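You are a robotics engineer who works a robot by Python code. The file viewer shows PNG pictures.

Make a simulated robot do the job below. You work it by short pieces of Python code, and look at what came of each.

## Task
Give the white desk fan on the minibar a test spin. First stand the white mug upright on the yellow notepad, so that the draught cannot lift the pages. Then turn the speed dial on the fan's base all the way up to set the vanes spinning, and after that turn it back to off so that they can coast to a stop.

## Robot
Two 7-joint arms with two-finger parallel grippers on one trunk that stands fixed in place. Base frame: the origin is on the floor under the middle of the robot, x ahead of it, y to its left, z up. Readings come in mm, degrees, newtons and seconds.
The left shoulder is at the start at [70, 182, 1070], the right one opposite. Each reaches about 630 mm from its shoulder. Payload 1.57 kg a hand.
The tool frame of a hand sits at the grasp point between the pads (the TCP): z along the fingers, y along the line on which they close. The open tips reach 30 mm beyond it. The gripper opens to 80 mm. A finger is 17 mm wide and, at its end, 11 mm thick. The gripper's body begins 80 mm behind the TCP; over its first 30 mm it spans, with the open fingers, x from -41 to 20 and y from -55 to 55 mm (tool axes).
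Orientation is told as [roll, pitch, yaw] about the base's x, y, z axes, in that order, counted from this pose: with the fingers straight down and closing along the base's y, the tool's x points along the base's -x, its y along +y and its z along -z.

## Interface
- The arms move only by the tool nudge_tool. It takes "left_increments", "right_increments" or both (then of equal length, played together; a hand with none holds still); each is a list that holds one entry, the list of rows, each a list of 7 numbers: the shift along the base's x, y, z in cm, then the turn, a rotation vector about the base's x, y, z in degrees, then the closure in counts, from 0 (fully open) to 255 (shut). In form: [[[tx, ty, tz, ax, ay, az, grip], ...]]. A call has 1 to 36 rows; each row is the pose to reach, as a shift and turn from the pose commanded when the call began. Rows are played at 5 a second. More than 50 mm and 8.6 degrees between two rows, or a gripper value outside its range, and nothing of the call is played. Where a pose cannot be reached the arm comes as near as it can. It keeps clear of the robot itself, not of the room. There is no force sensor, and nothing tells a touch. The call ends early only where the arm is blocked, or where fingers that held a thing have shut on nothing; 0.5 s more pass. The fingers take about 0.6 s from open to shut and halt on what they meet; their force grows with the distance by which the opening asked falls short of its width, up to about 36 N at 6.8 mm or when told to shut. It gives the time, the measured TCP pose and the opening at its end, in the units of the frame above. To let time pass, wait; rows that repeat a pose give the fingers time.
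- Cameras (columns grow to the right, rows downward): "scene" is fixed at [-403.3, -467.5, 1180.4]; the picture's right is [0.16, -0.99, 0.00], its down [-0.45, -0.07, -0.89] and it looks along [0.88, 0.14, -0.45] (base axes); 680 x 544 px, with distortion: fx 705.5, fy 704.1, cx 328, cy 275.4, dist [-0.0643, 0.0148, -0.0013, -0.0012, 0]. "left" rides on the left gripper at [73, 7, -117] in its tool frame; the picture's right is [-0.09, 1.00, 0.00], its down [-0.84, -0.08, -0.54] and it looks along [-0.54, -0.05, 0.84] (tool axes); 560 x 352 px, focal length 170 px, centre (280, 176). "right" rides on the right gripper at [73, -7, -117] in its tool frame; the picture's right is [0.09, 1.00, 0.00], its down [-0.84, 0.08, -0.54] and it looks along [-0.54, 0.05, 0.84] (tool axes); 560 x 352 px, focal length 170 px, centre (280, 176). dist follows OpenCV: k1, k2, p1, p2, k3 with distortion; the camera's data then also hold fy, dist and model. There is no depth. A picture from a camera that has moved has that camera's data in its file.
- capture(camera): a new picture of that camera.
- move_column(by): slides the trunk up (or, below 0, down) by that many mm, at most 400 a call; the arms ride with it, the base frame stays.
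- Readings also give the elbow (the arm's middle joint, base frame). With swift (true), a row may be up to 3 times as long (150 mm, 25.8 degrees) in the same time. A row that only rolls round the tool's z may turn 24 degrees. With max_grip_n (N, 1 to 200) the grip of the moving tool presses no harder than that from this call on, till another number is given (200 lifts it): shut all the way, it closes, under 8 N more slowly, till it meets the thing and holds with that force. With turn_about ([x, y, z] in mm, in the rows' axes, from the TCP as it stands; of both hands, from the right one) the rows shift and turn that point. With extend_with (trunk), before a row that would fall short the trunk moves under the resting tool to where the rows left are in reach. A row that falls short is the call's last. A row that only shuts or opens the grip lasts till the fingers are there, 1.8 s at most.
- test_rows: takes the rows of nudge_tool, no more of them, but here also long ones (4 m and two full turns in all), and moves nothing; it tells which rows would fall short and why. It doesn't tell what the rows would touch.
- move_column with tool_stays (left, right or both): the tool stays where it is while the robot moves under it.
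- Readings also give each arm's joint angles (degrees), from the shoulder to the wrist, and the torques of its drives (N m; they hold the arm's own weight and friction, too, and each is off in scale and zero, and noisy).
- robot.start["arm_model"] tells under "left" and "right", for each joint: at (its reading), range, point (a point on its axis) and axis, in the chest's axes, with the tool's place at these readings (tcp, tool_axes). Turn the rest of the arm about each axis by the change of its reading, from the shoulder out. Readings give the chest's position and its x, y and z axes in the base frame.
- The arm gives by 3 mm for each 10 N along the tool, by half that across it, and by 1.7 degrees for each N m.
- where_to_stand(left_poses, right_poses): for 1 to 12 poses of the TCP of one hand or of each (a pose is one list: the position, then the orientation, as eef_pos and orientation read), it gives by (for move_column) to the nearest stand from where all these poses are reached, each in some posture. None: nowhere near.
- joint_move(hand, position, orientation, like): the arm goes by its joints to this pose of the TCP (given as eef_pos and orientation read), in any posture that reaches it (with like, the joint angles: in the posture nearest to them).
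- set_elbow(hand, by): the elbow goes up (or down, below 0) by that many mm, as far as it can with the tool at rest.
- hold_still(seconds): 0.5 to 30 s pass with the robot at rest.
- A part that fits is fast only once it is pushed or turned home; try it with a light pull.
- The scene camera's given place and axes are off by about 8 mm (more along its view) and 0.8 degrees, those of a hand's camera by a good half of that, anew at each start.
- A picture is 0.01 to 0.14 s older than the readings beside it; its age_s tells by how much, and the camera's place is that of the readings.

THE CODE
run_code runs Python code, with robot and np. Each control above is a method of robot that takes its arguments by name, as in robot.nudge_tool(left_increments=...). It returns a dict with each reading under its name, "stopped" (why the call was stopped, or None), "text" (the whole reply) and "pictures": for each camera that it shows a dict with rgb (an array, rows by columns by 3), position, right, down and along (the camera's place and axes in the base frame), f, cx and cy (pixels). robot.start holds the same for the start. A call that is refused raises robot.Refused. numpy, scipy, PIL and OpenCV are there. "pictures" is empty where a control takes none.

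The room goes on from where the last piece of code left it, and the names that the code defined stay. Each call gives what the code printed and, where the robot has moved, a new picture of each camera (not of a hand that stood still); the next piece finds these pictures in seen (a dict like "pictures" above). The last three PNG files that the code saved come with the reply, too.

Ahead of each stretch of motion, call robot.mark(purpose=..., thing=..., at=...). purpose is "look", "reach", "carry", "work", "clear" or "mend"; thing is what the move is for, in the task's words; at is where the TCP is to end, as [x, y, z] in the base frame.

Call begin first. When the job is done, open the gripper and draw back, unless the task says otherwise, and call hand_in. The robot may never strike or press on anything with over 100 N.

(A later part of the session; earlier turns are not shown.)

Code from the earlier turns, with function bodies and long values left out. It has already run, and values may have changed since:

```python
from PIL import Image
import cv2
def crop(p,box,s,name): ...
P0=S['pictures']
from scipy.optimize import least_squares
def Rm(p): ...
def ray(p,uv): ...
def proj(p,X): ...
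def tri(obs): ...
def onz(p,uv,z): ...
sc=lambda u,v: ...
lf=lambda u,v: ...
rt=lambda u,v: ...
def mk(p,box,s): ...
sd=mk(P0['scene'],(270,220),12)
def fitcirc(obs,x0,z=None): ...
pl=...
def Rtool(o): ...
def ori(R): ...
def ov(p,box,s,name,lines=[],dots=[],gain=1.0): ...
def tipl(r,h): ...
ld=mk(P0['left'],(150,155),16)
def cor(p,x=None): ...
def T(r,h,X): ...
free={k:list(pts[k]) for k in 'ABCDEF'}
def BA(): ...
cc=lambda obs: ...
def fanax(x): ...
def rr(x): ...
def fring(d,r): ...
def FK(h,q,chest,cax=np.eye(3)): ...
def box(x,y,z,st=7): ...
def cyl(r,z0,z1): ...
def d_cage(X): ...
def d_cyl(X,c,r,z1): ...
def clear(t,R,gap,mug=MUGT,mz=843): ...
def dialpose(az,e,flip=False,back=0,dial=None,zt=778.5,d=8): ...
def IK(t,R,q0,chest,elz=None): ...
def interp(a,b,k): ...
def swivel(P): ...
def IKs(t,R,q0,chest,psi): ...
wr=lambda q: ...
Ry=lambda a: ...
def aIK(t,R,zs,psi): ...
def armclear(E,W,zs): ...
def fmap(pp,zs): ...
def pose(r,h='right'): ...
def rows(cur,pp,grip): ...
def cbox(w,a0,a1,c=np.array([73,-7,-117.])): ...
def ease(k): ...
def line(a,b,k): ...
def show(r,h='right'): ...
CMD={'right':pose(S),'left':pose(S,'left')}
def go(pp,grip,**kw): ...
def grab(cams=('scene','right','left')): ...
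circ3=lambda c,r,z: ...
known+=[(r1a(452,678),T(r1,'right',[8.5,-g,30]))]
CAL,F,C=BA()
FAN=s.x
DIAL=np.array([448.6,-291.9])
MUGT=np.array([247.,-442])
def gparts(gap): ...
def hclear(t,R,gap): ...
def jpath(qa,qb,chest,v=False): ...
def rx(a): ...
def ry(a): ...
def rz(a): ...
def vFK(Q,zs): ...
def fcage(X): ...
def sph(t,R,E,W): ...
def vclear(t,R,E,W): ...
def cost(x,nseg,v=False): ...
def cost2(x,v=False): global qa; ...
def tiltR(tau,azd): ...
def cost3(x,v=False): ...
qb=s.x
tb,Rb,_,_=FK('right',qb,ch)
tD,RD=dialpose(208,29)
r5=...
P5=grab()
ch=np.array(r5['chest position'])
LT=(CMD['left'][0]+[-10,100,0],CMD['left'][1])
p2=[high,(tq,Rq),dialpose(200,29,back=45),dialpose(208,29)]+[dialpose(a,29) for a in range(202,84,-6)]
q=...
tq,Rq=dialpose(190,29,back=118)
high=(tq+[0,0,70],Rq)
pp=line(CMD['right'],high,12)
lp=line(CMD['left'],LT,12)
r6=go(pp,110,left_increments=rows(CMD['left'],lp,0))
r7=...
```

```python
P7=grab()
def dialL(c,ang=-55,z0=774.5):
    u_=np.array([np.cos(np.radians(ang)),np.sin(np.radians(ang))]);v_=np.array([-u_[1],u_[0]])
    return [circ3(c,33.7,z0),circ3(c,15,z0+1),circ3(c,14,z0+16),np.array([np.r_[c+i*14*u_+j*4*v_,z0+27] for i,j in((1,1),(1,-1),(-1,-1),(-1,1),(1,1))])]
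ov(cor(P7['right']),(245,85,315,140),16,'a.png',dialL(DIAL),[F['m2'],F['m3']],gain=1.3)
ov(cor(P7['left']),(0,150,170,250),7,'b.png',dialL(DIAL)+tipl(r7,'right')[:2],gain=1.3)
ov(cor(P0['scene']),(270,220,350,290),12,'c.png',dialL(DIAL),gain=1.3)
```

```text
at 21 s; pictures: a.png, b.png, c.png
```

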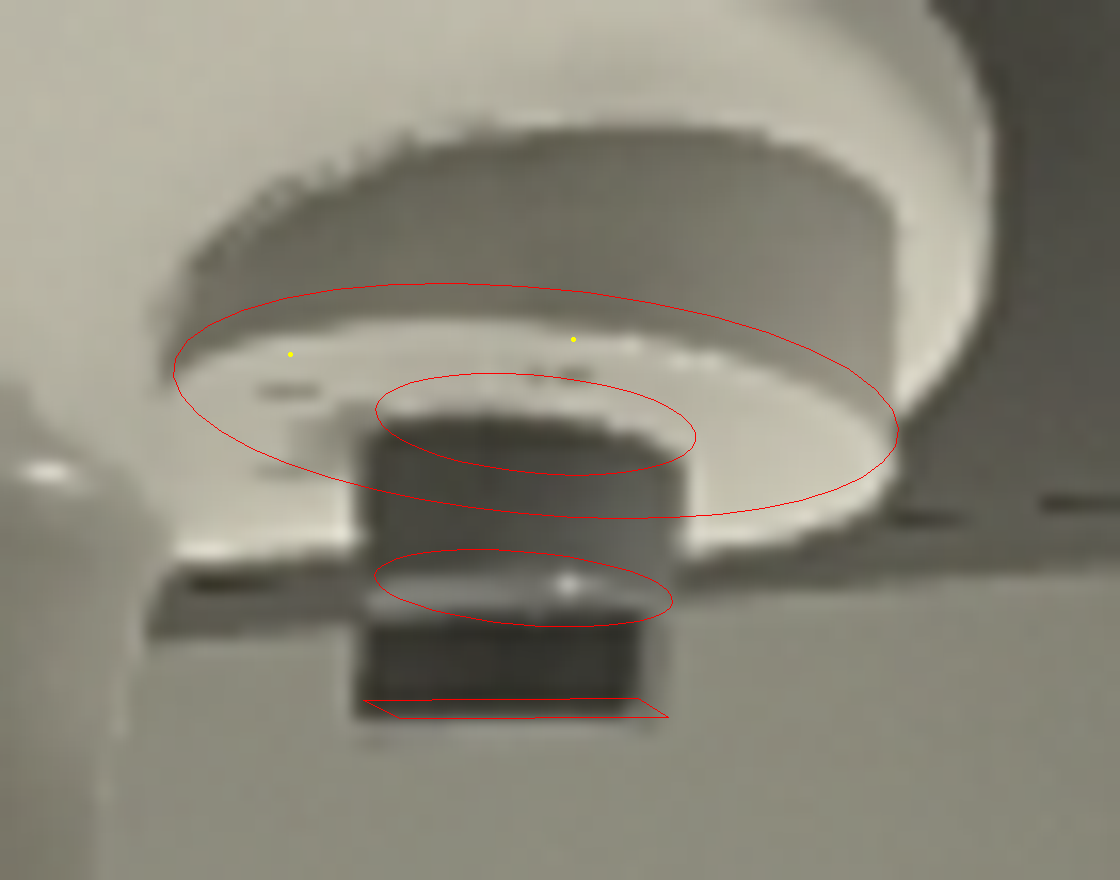

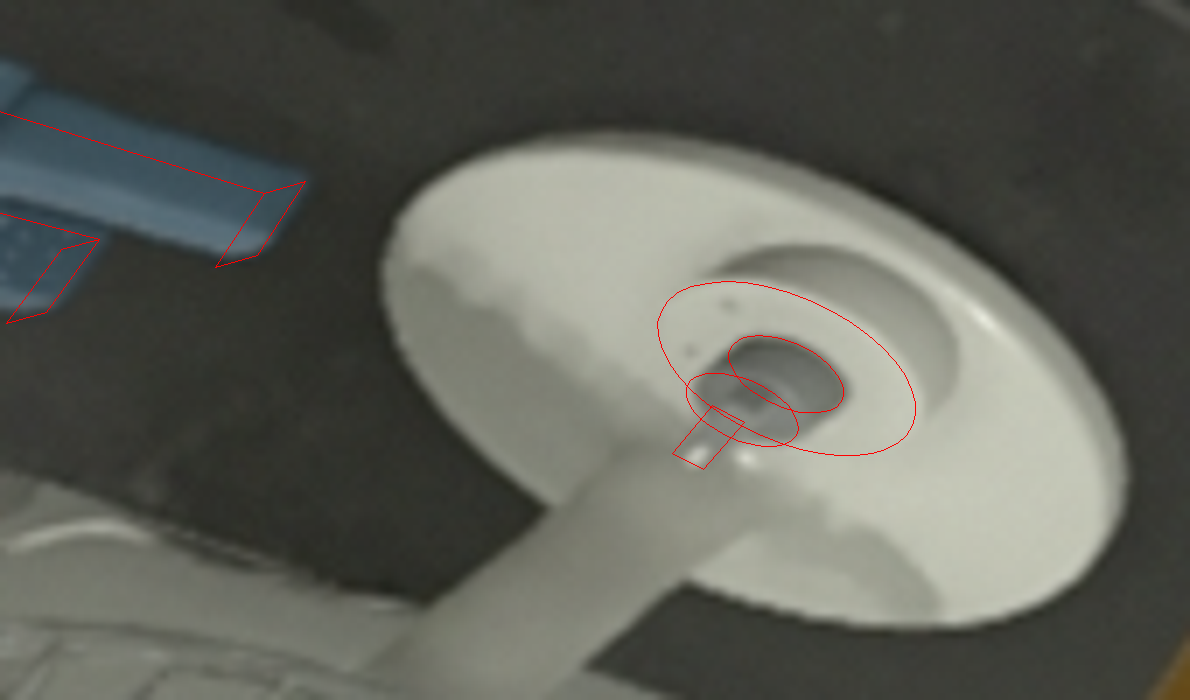

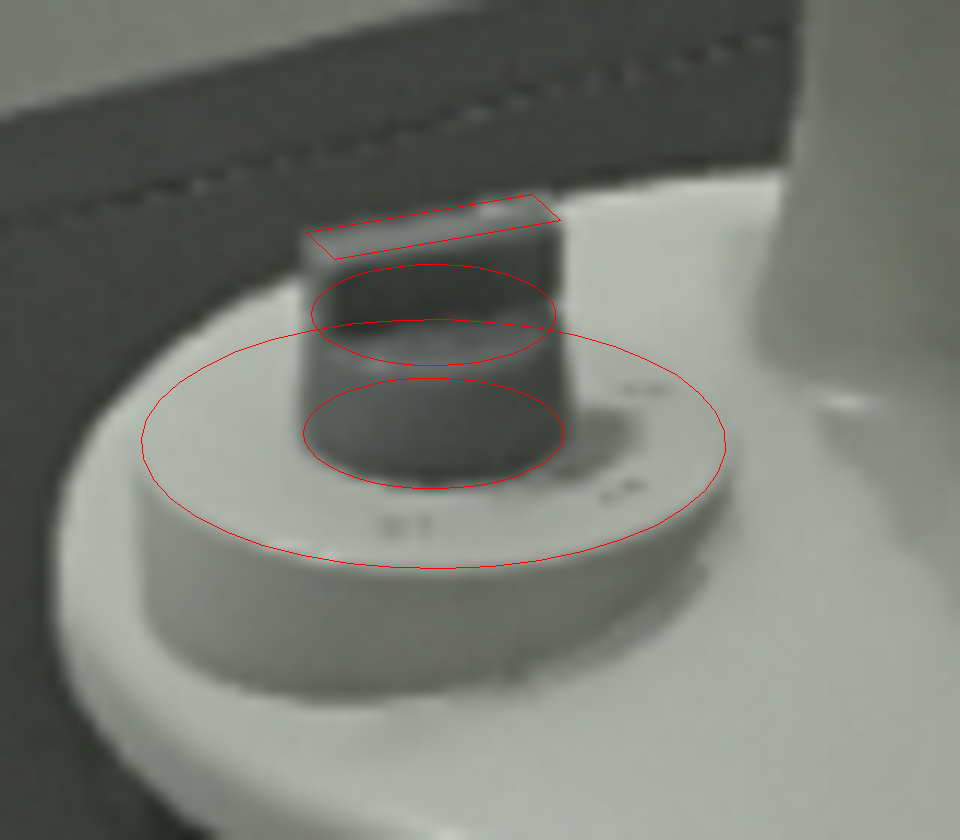

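```python
r7a=mk(P7['right'],(245,85),16);l7a=mk(P7['left'],(0,150),7)
free['m2']+=[r7a(289,391),l7a(689,351)];free['m3']+=[r7a(560,375),l7a(728,304)]
free['m1']=[sd(645,390),r7a(285,471)];free['ptr']+=[l7a(697,455)]
free['f1']=[sd(335,265),r7a(627,714)];free['f2']=[sd(562,222),r7a(355,719)]
zgroups=[list('ABEF'),['m1','m2','m3'],['f1','f2']]
g=r7['right_finger_gap']/2
known+=[(l7a(309,178),T(r7,'right',[8.5,g+10,30])),(l7a(108,236),T(r7,'right',[8.5,-g,30]))]
CAL,F,C=BA()
def fitc2(obs,x0):
    a=np.linspace(0,2*np.pi,721)
    def r(x):
        X=np.c_[x[0]+x[3]*np.cos(a),x[1]+x[3]*np.sin(a),x[2]+0*a];out=[]
        for p,uv in cc(obs):
            q=proj(p,X);i=np.argmin(np.linalg.norm(q[:-1]-uv,axis=1));t=q[i+1]-q[i];t/=np.linalg.norm(t);e=q[i]-uv;out.append(t[0]*e[1]-t[1]*e[0])
        return out
    s=least_squares(r,x0);return s.x,s.fun
pl2=pl[:7]+[ld(340,148),ld(480,180),ld(590,265),ld(645,380),l7a(760,280),l7a(840,305),l7a(900,360),l7a(916,400)]+[r7a(*uv) for uv in[(175,385),(250,340),(420,318),(600,335),(760,375),(870,430),(897,470),(860,520),(750,548)]]
print(*fitc2(pl2,[448,-292,776,34]))
print((F['f1']+F['f2'])/2,F['f2']-F['f1'])
```

```text
known scene [1.2 0.2]
known scene [-1.  -0.5]
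known right [0.2 0.3]
known right [-1.1 -0.2]
known right [0.2 0.3]
known right [-1.1 -0. ]
known left [ 0.7 -0.4]
known left [-1.1 -0.4]
known left [-1.6  0.2]
known left [0.9 0. ]
known right [-0.7  0.4]
known left [0.8 0.4]
known left [0.9 0.1]
A [ 266.9 -365.8  746.6] [-0.5  0.1 -1.6  0.1  0.1  0.1 -0.3  0.3]
B [ 326.3 -434.2  746.7] [-0.1  0.   0.   0.2 -0.2 -0.4]
C [ 223.9 -522.5  746.8] [-0.3  0.2 -0.2  0.1  0.3  0.2 -0.3 -0. ]
D [ 165.5 -454.7  745.7] [ 0.3 -0.2  0.7 -0.9 -0.1  1.   0.1 -0.2]
E [ 180.6 -440.7  746.8] [ 0.1 -0.1  0.2 -0.1  0.   0.4  0.2 -0.2]
F [ 239.6 -508.6  746.9] [ 0.3  0.3  0.2 -0.1  0.6  0.1 -0.1  0. ]
htop [362.6  -6.7 697.6] [-0.4  0.3  0.1  0.9 -0.9  0.3]
hbot [364.3  -5.  378.4] [ 0.2 -0.1 -0.1 -0.3  0.9 -0.4]
m2 [ 438.3 -316.3  777.4] [-0.2 -0.3 -0.2 -0.2 -0.  -0.5 -0.1  0.6]
m3 [ 423.4 -294.3  777.4] [ 0.1 -0.  -0.  -0.1  0.4 -0.4 -0.2  0.9]
ptr [ 455.  -300.4  803.3] [ 0.1 -0.   0.1 -0.5 -0.   0.4]
logo [ 439.7 -277.4 1004.1] [ 0.  -0.1  0.  -0.1]
tile [326.6 250.3   0. ] [-0.2  0.1  0.1 -0.1]
m1 [ 465.1 -313.8  777.4] [-0.1 -0.1 -0.1 -0.2]
f1 [ 436.2 -283.6  802.9] [0.2 0.  0.2 0. ]
f2 [ 453.4 -306.3  802.9] [0.1 0.  0.1 0. ]
rim [ 325.8 -521.   834.3   40.6] [-0.9 -0.3  0.7  1.7 -0.3 -1.3  0.4  1.3 -0.4 -1.5 -0.2  0.   0.3  0.1  0.4  0.1  1.6  0.3  2.2 -0.5  0.   0.4 -0.3 -0.9 -0.4  0.4  0.3 -0.6 -1.1 -0.8 -0.6
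 -0.1  0.5  0.5  0.2  0.1 -0.8]
bot [ 325.6 -520.5  741.9   37.1] [ 0.   0.4  1.   0.6 -1.  -0.6  1.   0.3 -0.8 -1.4 -0.1 -0.3  0.1  0.5  0.1]
[1.28, -3.44, -19.91, -0.33, 0.49, 1.3, 3.04, 3.09, -2.9, 0.46, -0.08, -0.22, -6.68, 1.07, 0.79, -0.16, 0.21, 0.15, 19.2, 18.41, 33.53, -88.11]
[ 448.2 -292.   777.1   34.8] [ 0.3 -0.4 -0.3 -0.6 -0.5 -0.2  0.   0.6 -0.1 -0.2 -0.1 -0.6 -1.2 -0.5  0.2  0.5  0.2  0.1  0.4  0.8  0.9  0.5 -0.4 -0.4]
[ 444.8 -294.9  802.9] [ 17.3 -22.7   0. ]
at 21 s; pictures: none, as the robot has not moved
```

```python
s=least_squares(rr,FAN);FAN=s.x;n=fanax(FAN);print(FAN)
DIAL=np.array([448.1,-292.2]);E_=29
dp=lambda az,back=0:dialpose(az,E_,back=back,zt=781.5,d=9)
app=[dp(a,b) for a,b in((190,112),(190.5,97),(191.5,78),(193,58),(195.5,40),(198.5,25),(202,13),(205,5.5),(207.2,1.3),(208,0))]
for t,R in app: print(t,clear(t,R,46,mug=MUGT))
p2=app+[dp(a) for a in np.linspace(208,85,14)[1:]]+[dp(a) for a in np.linspace(85,209,14)[1:]]
print(robot.test_rows(right_increments=rows(CMD['right'],p2,110))['text'])
for a in (211,150,120,100,85): print(a,clear(*dp(a),30,mug=MUGT))
```

```text
[ 441.3 -279.3 1004.5  124.5    0.4   39.2    5.    83.1   43.2  130.9]
[ 334.7 -312.2  857.8] {'cage': (53, 'fing'), 'mug': (51, 'body'), 'stem': (95, 'fing'), 'base': (75, 'fing'), 'top': (87, 'cam')}
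[ 347.7 -310.8  850.5] {'cage': (51, 'fing'), 'mug': (49, 'cam'), 'stem': (82, 'fing'), 'base': (66, 'fing'), 'top': (80, 'cam')}
[ 364.4 -309.2  841.3] {'cage': (47, 'fing'), 'mug': (43, 'cam'), 'stem': (66, 'fing'), 'base': (57, 'fing'), 'top': (70, 'cam')}
[ 381.9 -307.5  831.6] {'cage': (38, 'body'), 'mug': (36, 'cam'), 'stem': (49, 'fing'), 'base': (47, 'fing'), 'top': (61, 'cam')}
[ 397.8 -306.2  822.9] {'cage': (28, 'body'), 'mug': (28, 'cam'), 'stem': (34, 'fing'), 'base': (38, 'fing'), 'top': (52, 'cam')}
[ 411.  -304.6  815.6] {'cage': (21, 'body'), 'mug': (24, 'cam'), 'stem': (23, 'fing'), 'base': (31, 'fing'), 'top': (45, 'cam')}
[ 421.6 -302.9  809.8] {'cage': (15, 'body'), 'mug': (23, 'cam'), 'stem': (16, 'fing'), 'base': (25, 'fing'), 'top': (39, 'cam')}
[ 428.1 -301.5  806.1] {'cage': (13, 'body'), 'mug': (24, 'cam'), 'stem': (15, 'fing'), 'base': (22, 'fing'), 'top': (35, 'cam')}
[ 431.8 -300.6  804.1] {'cage': (12, 'body'), 'mug': (25, 'cam'), 'stem': (15, 'fing'), 'base': (20, 'fing'), 'top': (33, 'cam')}
[ 432.9 -300.3  803.5] {'cage': (12, 'body'), 'mug': (26, 'cam'), 'stem': (15, 'fing'), 'base': (19, 'fing'), 'top': (32, 'cam')}
every row is in reach
211 {'cage': (11, 'body'), 'mug': (25, 'cam'), 'stem': (23, 'fing'), 'base': (19, 'fing'), 'top': (32, 'cam')}
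150 {'cage': (52, 'body'), 'mug': (147, 'body'), 'stem': (30, 'fing'), 'base': (19, 'fing'), 'top': (32, 'cam')}
120 {'cage': (64, 'fing'), 'mug': (182, 'fing'), 'stem': (37, 'fing'), 'base': (19, 'fing'), 'top': (32, 'cam')}
100 {'cage': (51, 'body'), 'mug': (180, 'fing'), 'stem': (29, 'fing'), 'base': (19, 'fing'), 'top': (32, 'cam')}
85 {'cage': (40, 'body'), 'mug': (181, 'fing'), 'stem': (24, 'fing'), 'base': (19, 'fing'), 'top': (32, 'cam')}
at 21 s; pictures: scene
```

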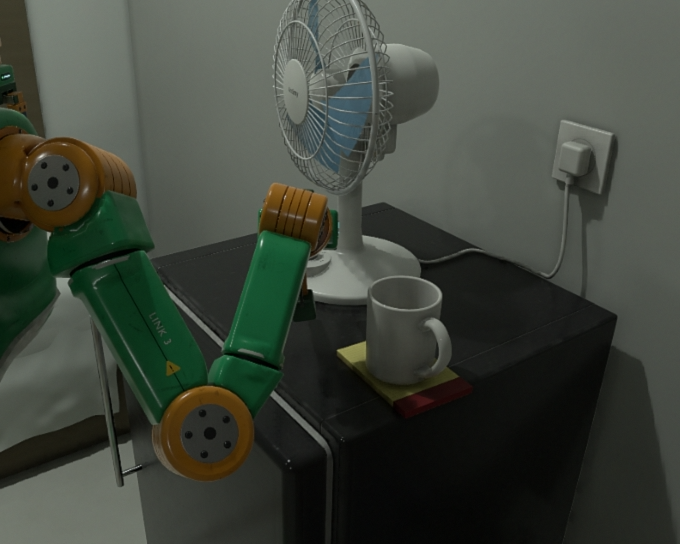

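```python
robot.mark(purpose='reach',thing="speed dial on the fan's base",at=[float(v) for v in dp(208)[0]])
r8=go(app,110)
P8=grab()
L=dialL(DIAL,-53,776.5)
ov(cor(P8['right']),(215,105,345,215),9,'a.png',L,gain=1.3)
ov(cor(P8['left']),(0,130,170,270),7,'b.png',L+tipl(r8,'right')[:2],gain=1.3)
ov(cor(P8['scene']),(230,130,480,420),4,'c.png',gain=1.3)
```

```text
t 23.8 stopped None [('eef_pos', [431.3, -299.6, 802.5]), ('orientation', [-0.1, -60.7, 27.9]), ('finger_gap', 45.5), ('joint angles', [-2.8, 41.6, 25.4, 102.7, 79.5, -64.3, -39.3]), ('joint torques', [3.05, 4.24, 2.74, 2.44, 0.4, 0.57, 0.01]), ('elbow', [83.9, -332.7, 841.0])] [0.9, -1.3, 1000.2]
at 24 s; pictures: scene, right, a.png, b.png, c.png
```

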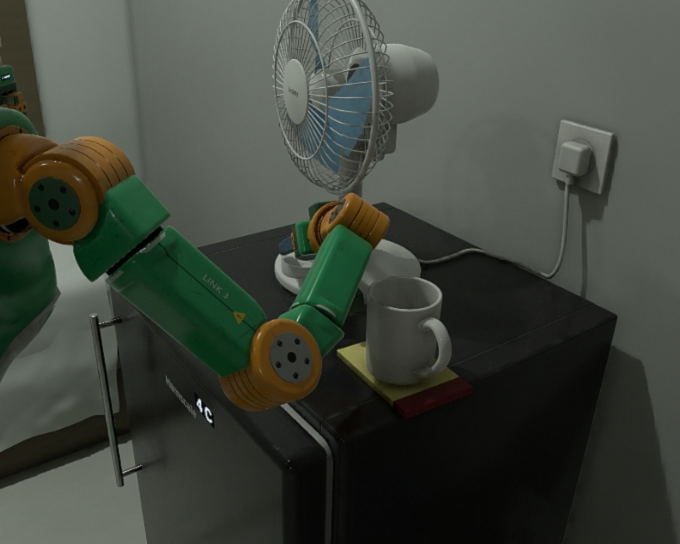

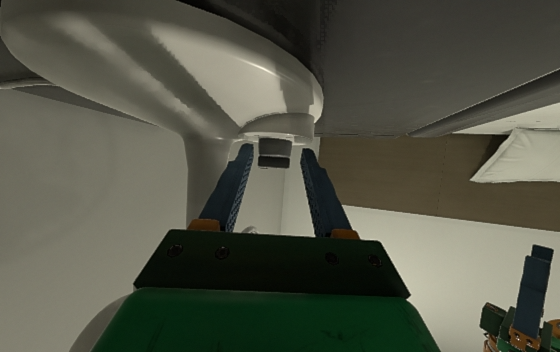

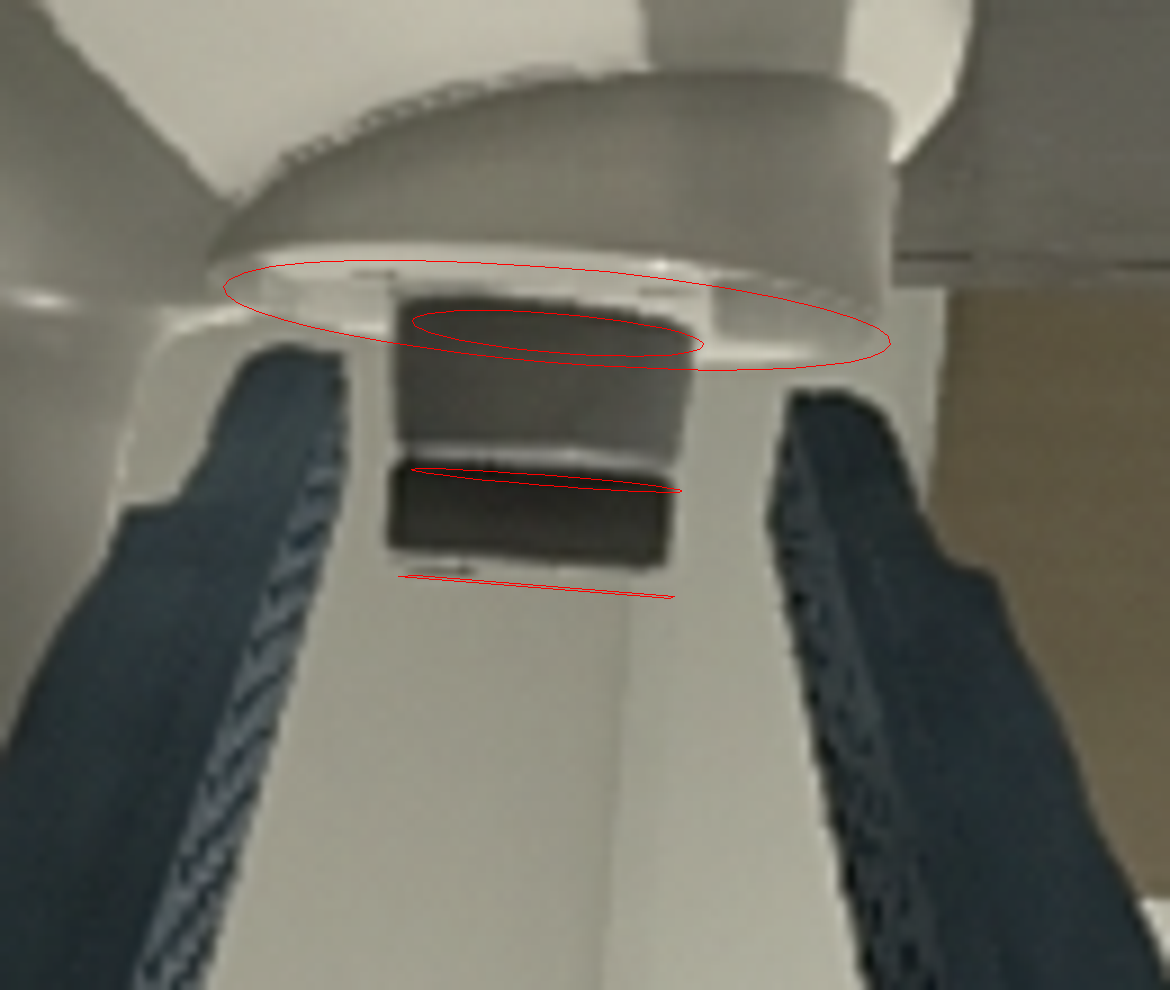

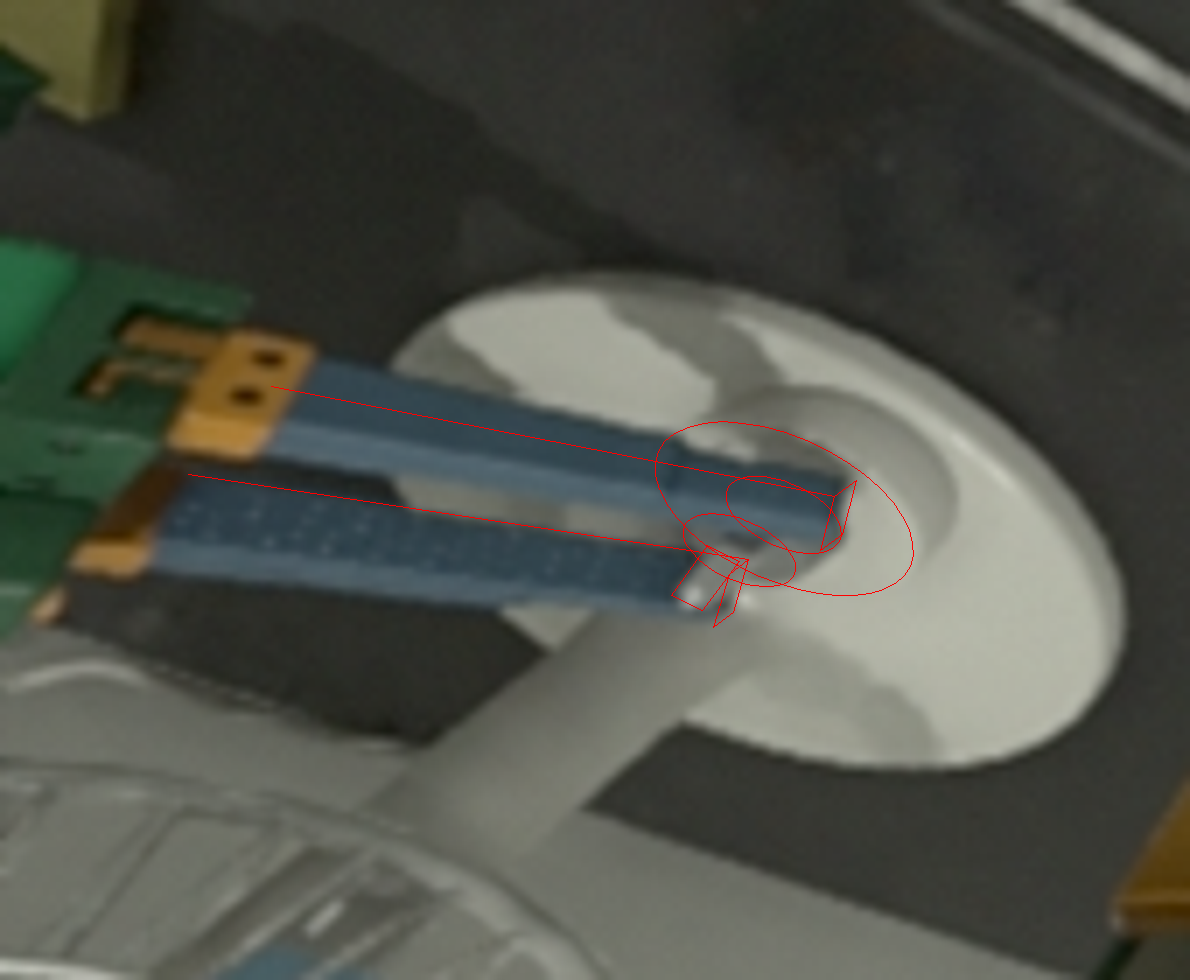

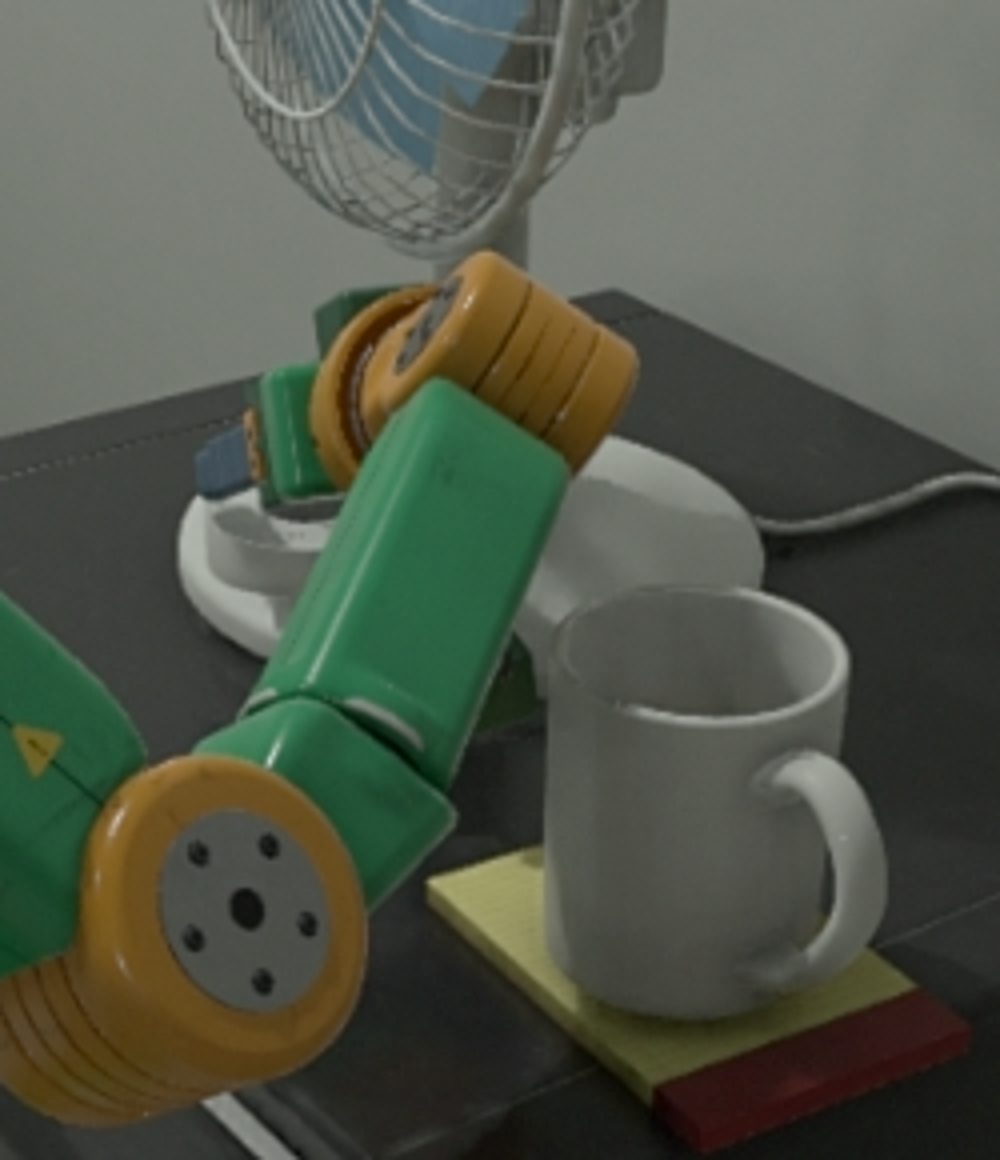

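```python
DIAL=np.array([448.7,-293.0])
dp=lambda az,back=0:dialpose(az,E_,back=back,zt=781,d=11)
r9=go([dp(208),dp(208)],[125,255],max_grip_n=15)
P9=grab()
L=dialL(DIAL,-53,775.5)
ov(cor(P9['right']),(215,105,345,215),9,'a.png',L,gain=1.3)
ov(cor(P9['left']),(0,130,170,270),7,'b.png',L+tipl(r9,'right')[:2],gain=1.3)
def trap(k,m=3):
    v=np.minimum(np.minimum(np.arange(1,k+1),np.arange(k,0,-1))/(m+1),1);return np.cumsum(v)/v.sum()
up=[dp(208-122*s) for s in trap(21)]
print(dp(208)[0],robot.test_rows(right_increments=rows(CMD['right'],up,255))['text'])
```

```text
t 25.5 stopped None [('eef_pos', [435.3, -301.6, 801.6]), ('orientation', [0.1, -61.0, 27.7]), ('finger_gap', 31.5), ('joint angles', [-2.0, 41.6, 24.8, 101.5, 79.6, -64.0, -39.9]), ('joint torques', [2.5, 3.58, 1.37, 2.59, 0.75, -0.08, 0.02]), ('elbow', [85.1, -335.2, 841.3])] [2.3, -2.7, 999.0]
[ 435.2 -300.2  803. ] every row is in reach
at 26 s; pictures: scene, right, a.png, b.png
```

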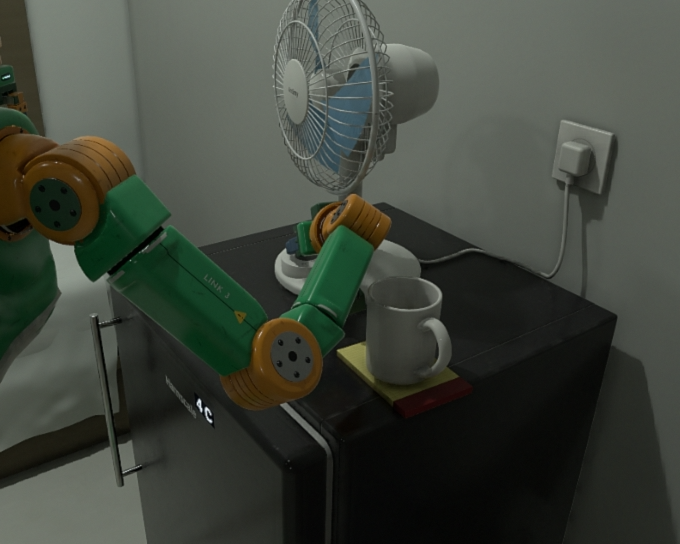

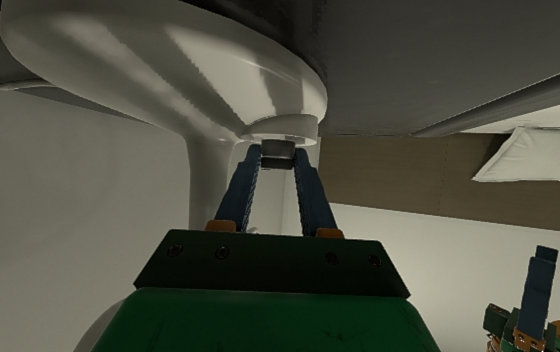

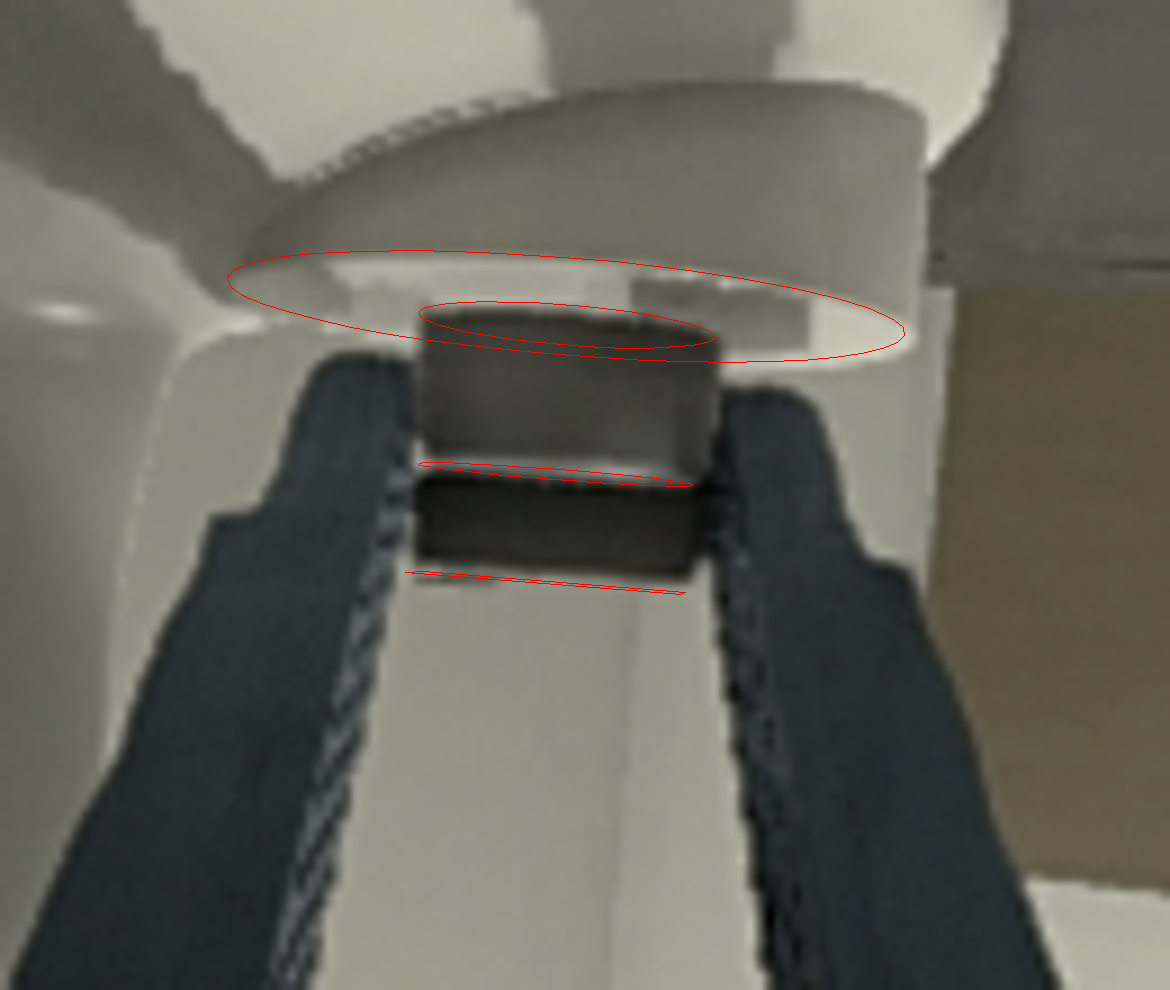

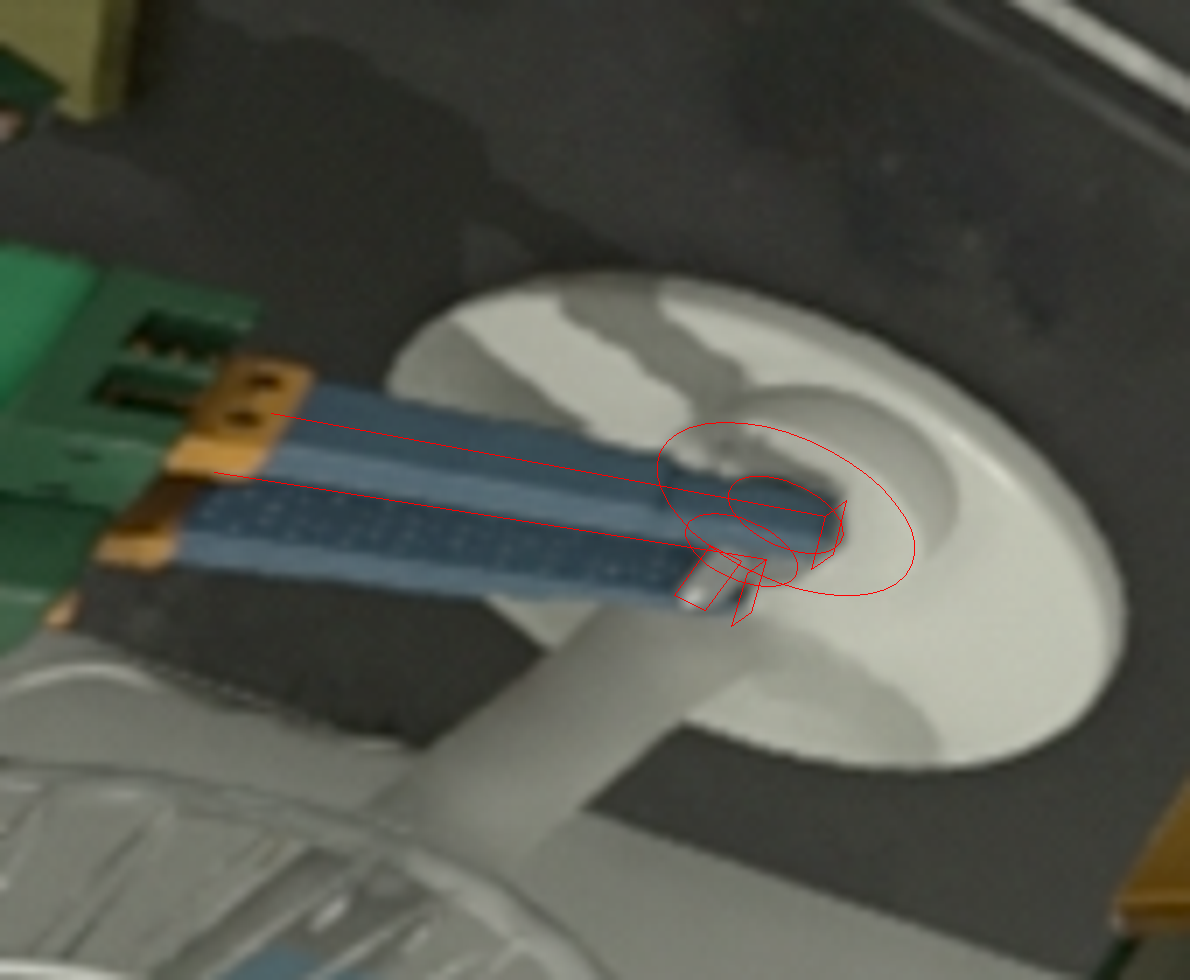

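```python
def shift(pa,pb,bx,m=12):
    A=cv2.cvtColor(pa['rgb'],cv2.COLOR_RGB2GRAY).astype(np.float32);B=cv2.cvtColor(pb['rgb'],cv2.COLOR_RGB2GRAY).astype(np.float32)
    x0,y0,x1,y1=bx;k=8
    t=cv2.resize(A[y0:y1,x0:x1],None,fx=k,fy=k,interpolation=cv2.INTER_CUBIC);s=cv2.resize(B[y0-m:y1+m,x0-m:x1+m],None,fx=k,fy=k,interpolation=cv2.INTER_CUBIC)
    _,v,_,l=cv2.minMaxLoc(cv2.matchTemplate(s,t,cv2.TM_CCOEFF_NORMED));return np.array(l)/k-m,round(v,2)
BX=dict(cap=(284,62,304,120),motor=(410,42,445,120),cagebot=(310,170,370,198),baseR=(400,268,426,277),mug=(400,280,455,385),plug=(550,120,615,195))
def shifts(pa,pb): print({k:shift(pa['scene'],pb['scene'],b) for k,b in BX.items()})
shifts(P7,P8);shifts(P8,P9)
print(shift(P8['left'],P9['left'],(135,200,170,245)),shift(P8['left'],P9['left'],(60,255,100,320)),shift(P8['left'],P9['left'],(170,120,225,175)))
Image.fromarray(np.hstack([P8['scene']['rgb'][0:320,260:450],P9['scene']['rgb'][0:320,260:450]])).resize((1330,1120),Image.BICUBIC).save('a.png')
```

```text
{'cap': (array([0., 0.]), 1.0), 'motor': (array([0., 0.]), 1.0), 'cagebot': (array([ 0. , -0.1]), 0.84), 'baseR': (array([ 0.1, -1.2]), 0.91), 'mug': (array([0., 0.]), 0.98), 'plug': (array([0., 0.]), 1.0)}
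{'cap': (array([0., 0.]), 1.0), 'motor': (array([0., 0.]), 1.0), 'cagebot': (array([0.1, 0.1]), 0.94), 'baseR': (array([ 0. , -0.1]), 1.0), 'mug': (array([0., 0.]), 1.0), 'plug': (array([0., 0.]), 1.0)}
(array([0.1, 0.1]), 1.0) (array([0.2, 0. ]), 0.97) (array([0., 0.]), 1.0)
at 26 s; pictures: a.png
```

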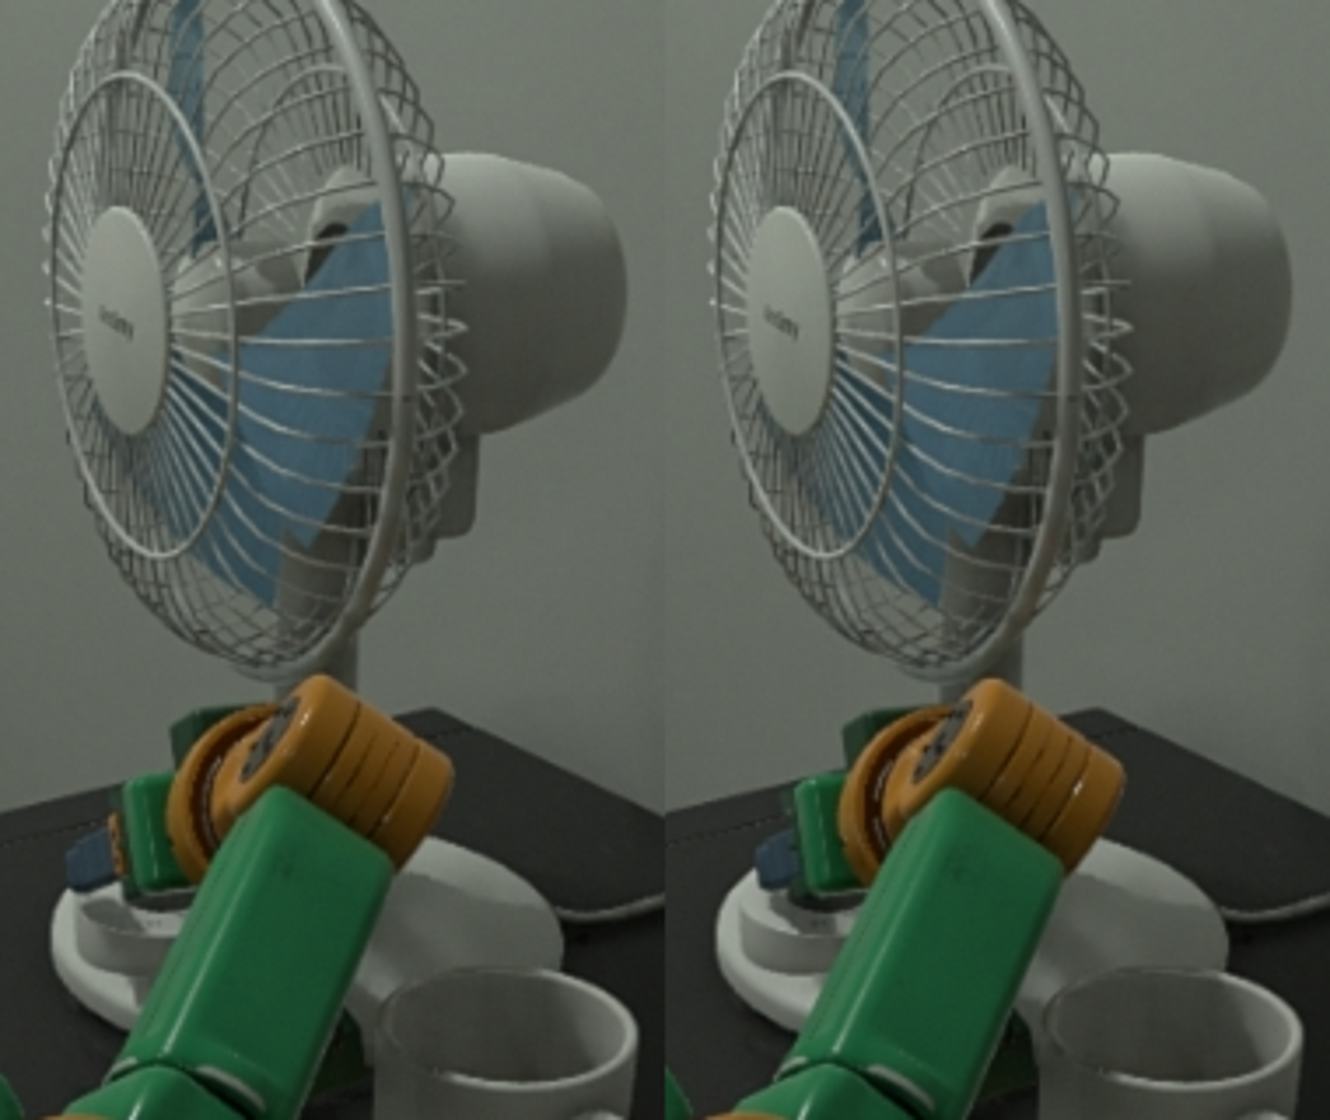

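```python
robot.mark(purpose='work',thing="speed dial on the fan's base",at=[float(v) for v in up[-1][0]])
r10=go(up,255)
P10=grab();P10b=grab(('scene',))
print(up[-1][0],ori(up[-1][1]));shifts(P9,P10)
ov(cor(P10['right']),(215,105,345,215),9,'a.png',gain=1.3)
ov(cor(P10['scene']),(255,205,355,295),11,'b.png',gain=1.4)
Image.fromarray(np.hstack([p['scene']['rgb'][0:220,260:450] for p in(P9,P10,P10b)])).resize((1425,550),Image.BICUBIC).save('c.png')
```

```text
t 30.0 stopped None [('eef_pos', [450.7, -277.9, 802.7]), ('orientation', [0.1, -61.1, -93.8]), ('finger_gap', 31.4), ('joint angles', [57.6, -14.7, 4.7, 38.4, -73.7, -103.8, 90.6]), ('joint torques', [6.89, 0.73, -0.16, 1.95, -0.39, -0.39, 0.07]), ('elbow', [259.2, -128.4, 903.3])] [2.7, 1.4, 999.3]
[ 449.8 -277.8  803. ] [  0. -61. -94.]
{'cap': (array([0.1, 0. ]), 0.98), 'motor': (array([0., 0.]), 1.0), 'cagebot': (array([0.2, 0.1]), 0.83), 'baseR': (array([ 0.1, -1.9]), 0.99), 'mug': (array([-0.1,  0. ]), 0.98), 'plug': (array([0., 0.]), 1.0)}
at 31 s; pictures: scene, right, a.png, b.png, c.png
```

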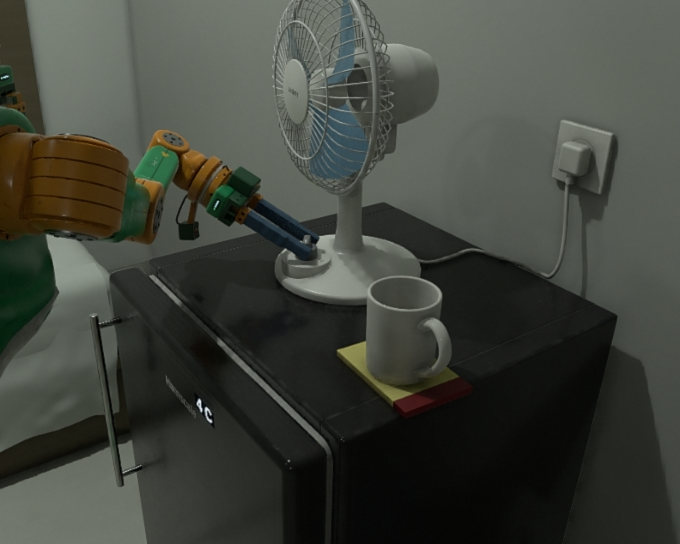

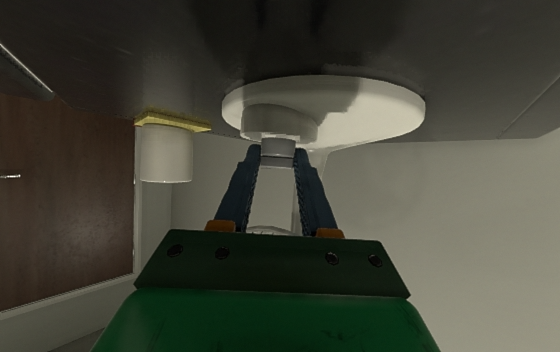

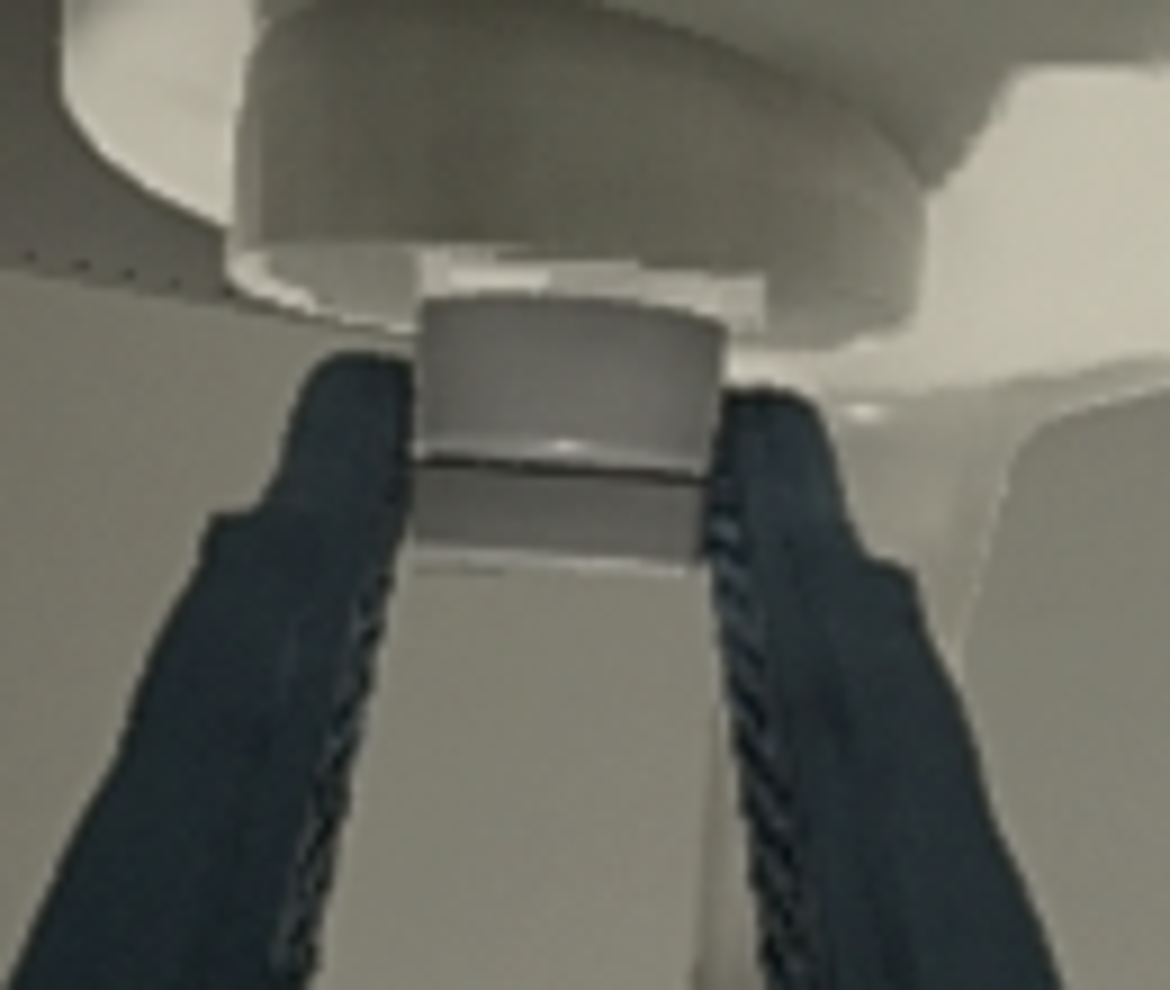

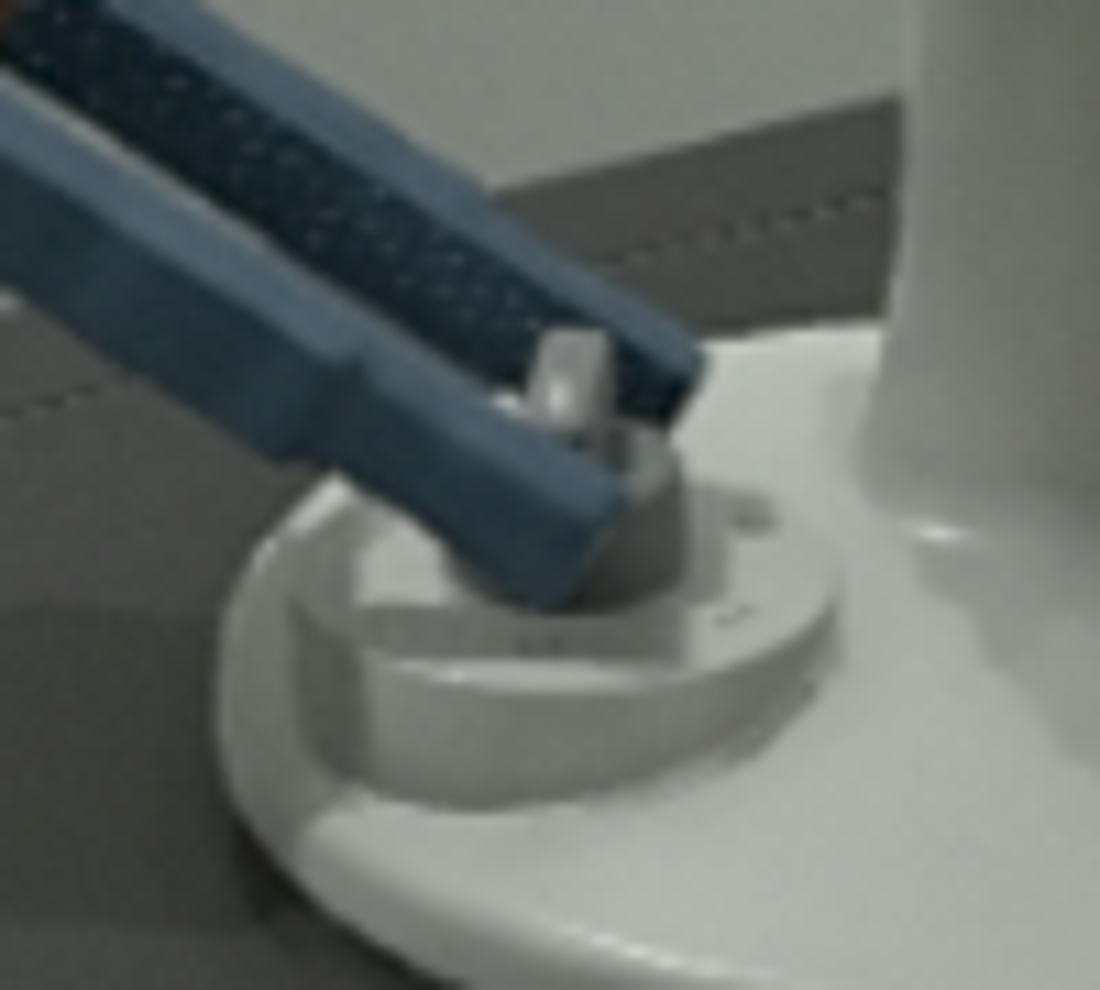

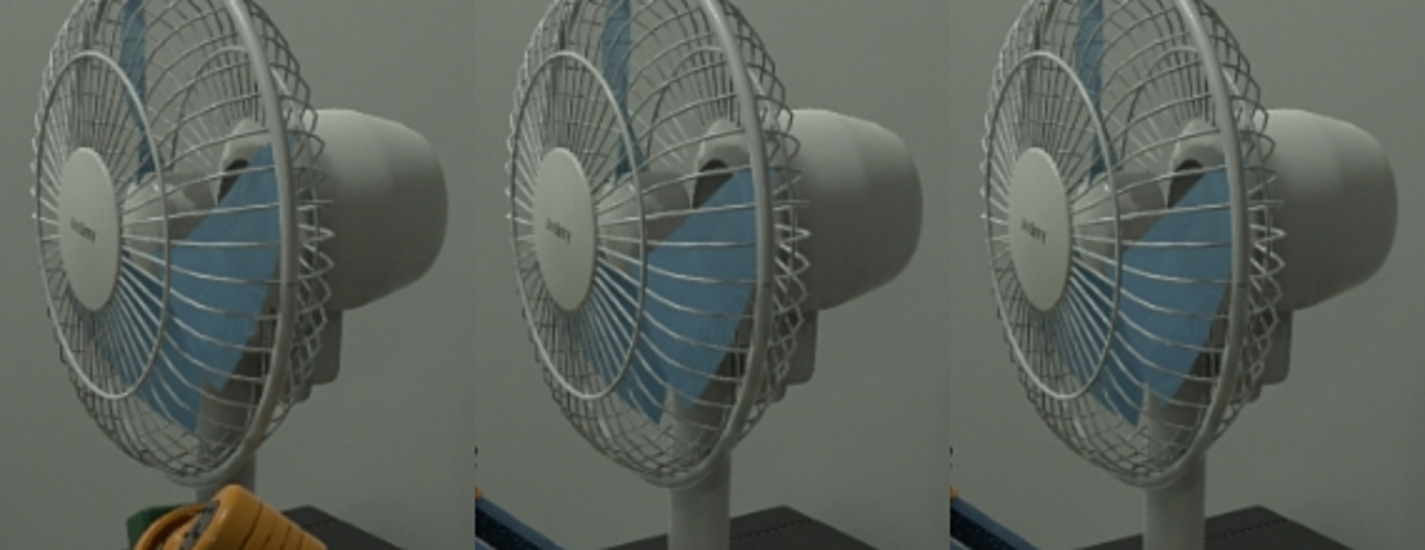

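```python
s10=mk(cor(P10['scene']),(255,205),11)
a_,b_=onz(*s10(567,428),803),onz(*s10(582,330),803);print(a_,b_,np.degrees(np.arctan2(*(a_-b_)[1::-1])))
fr=[]
for i in range(3):
    r=robot.hold_still(seconds=0.5);c=robot.capture(camera='scene');fr.append(c['pictures']['scene']['rgb'][0:220,260:450]);print(r['time'])
Image.fromarray(np.hstack(fr)).resize((1425,550),Image.BICUBIC).save('a.png')
mk4=[np.r_[DIAL+25*np.array([np.cos(np.radians(a)),np.sin(np.radians(a))]),777] for a in(-55,-115,-175,125,65,5)]
ov(cor(P7['right']),(245,85,315,140),14,'b.png',[],mk4,gain=1)
ov(cor(P0['left']),(150,155,205,205),14,'c.png',[],mk4,gain=1)
dn=[dp(86+123*s) for s in trap(21)]
print(robot.test_rows(right_increments=rows(CMD['right'],dn,255))['text'])
```

```text
[ 432.5 -296.   803. ] [ 462.5 -291.7  803. ] -171.88096614040134
33.0
33.7
34.4
every row is in reach
at 35 s; pictures: scene, a.png, b.png, c.png
```

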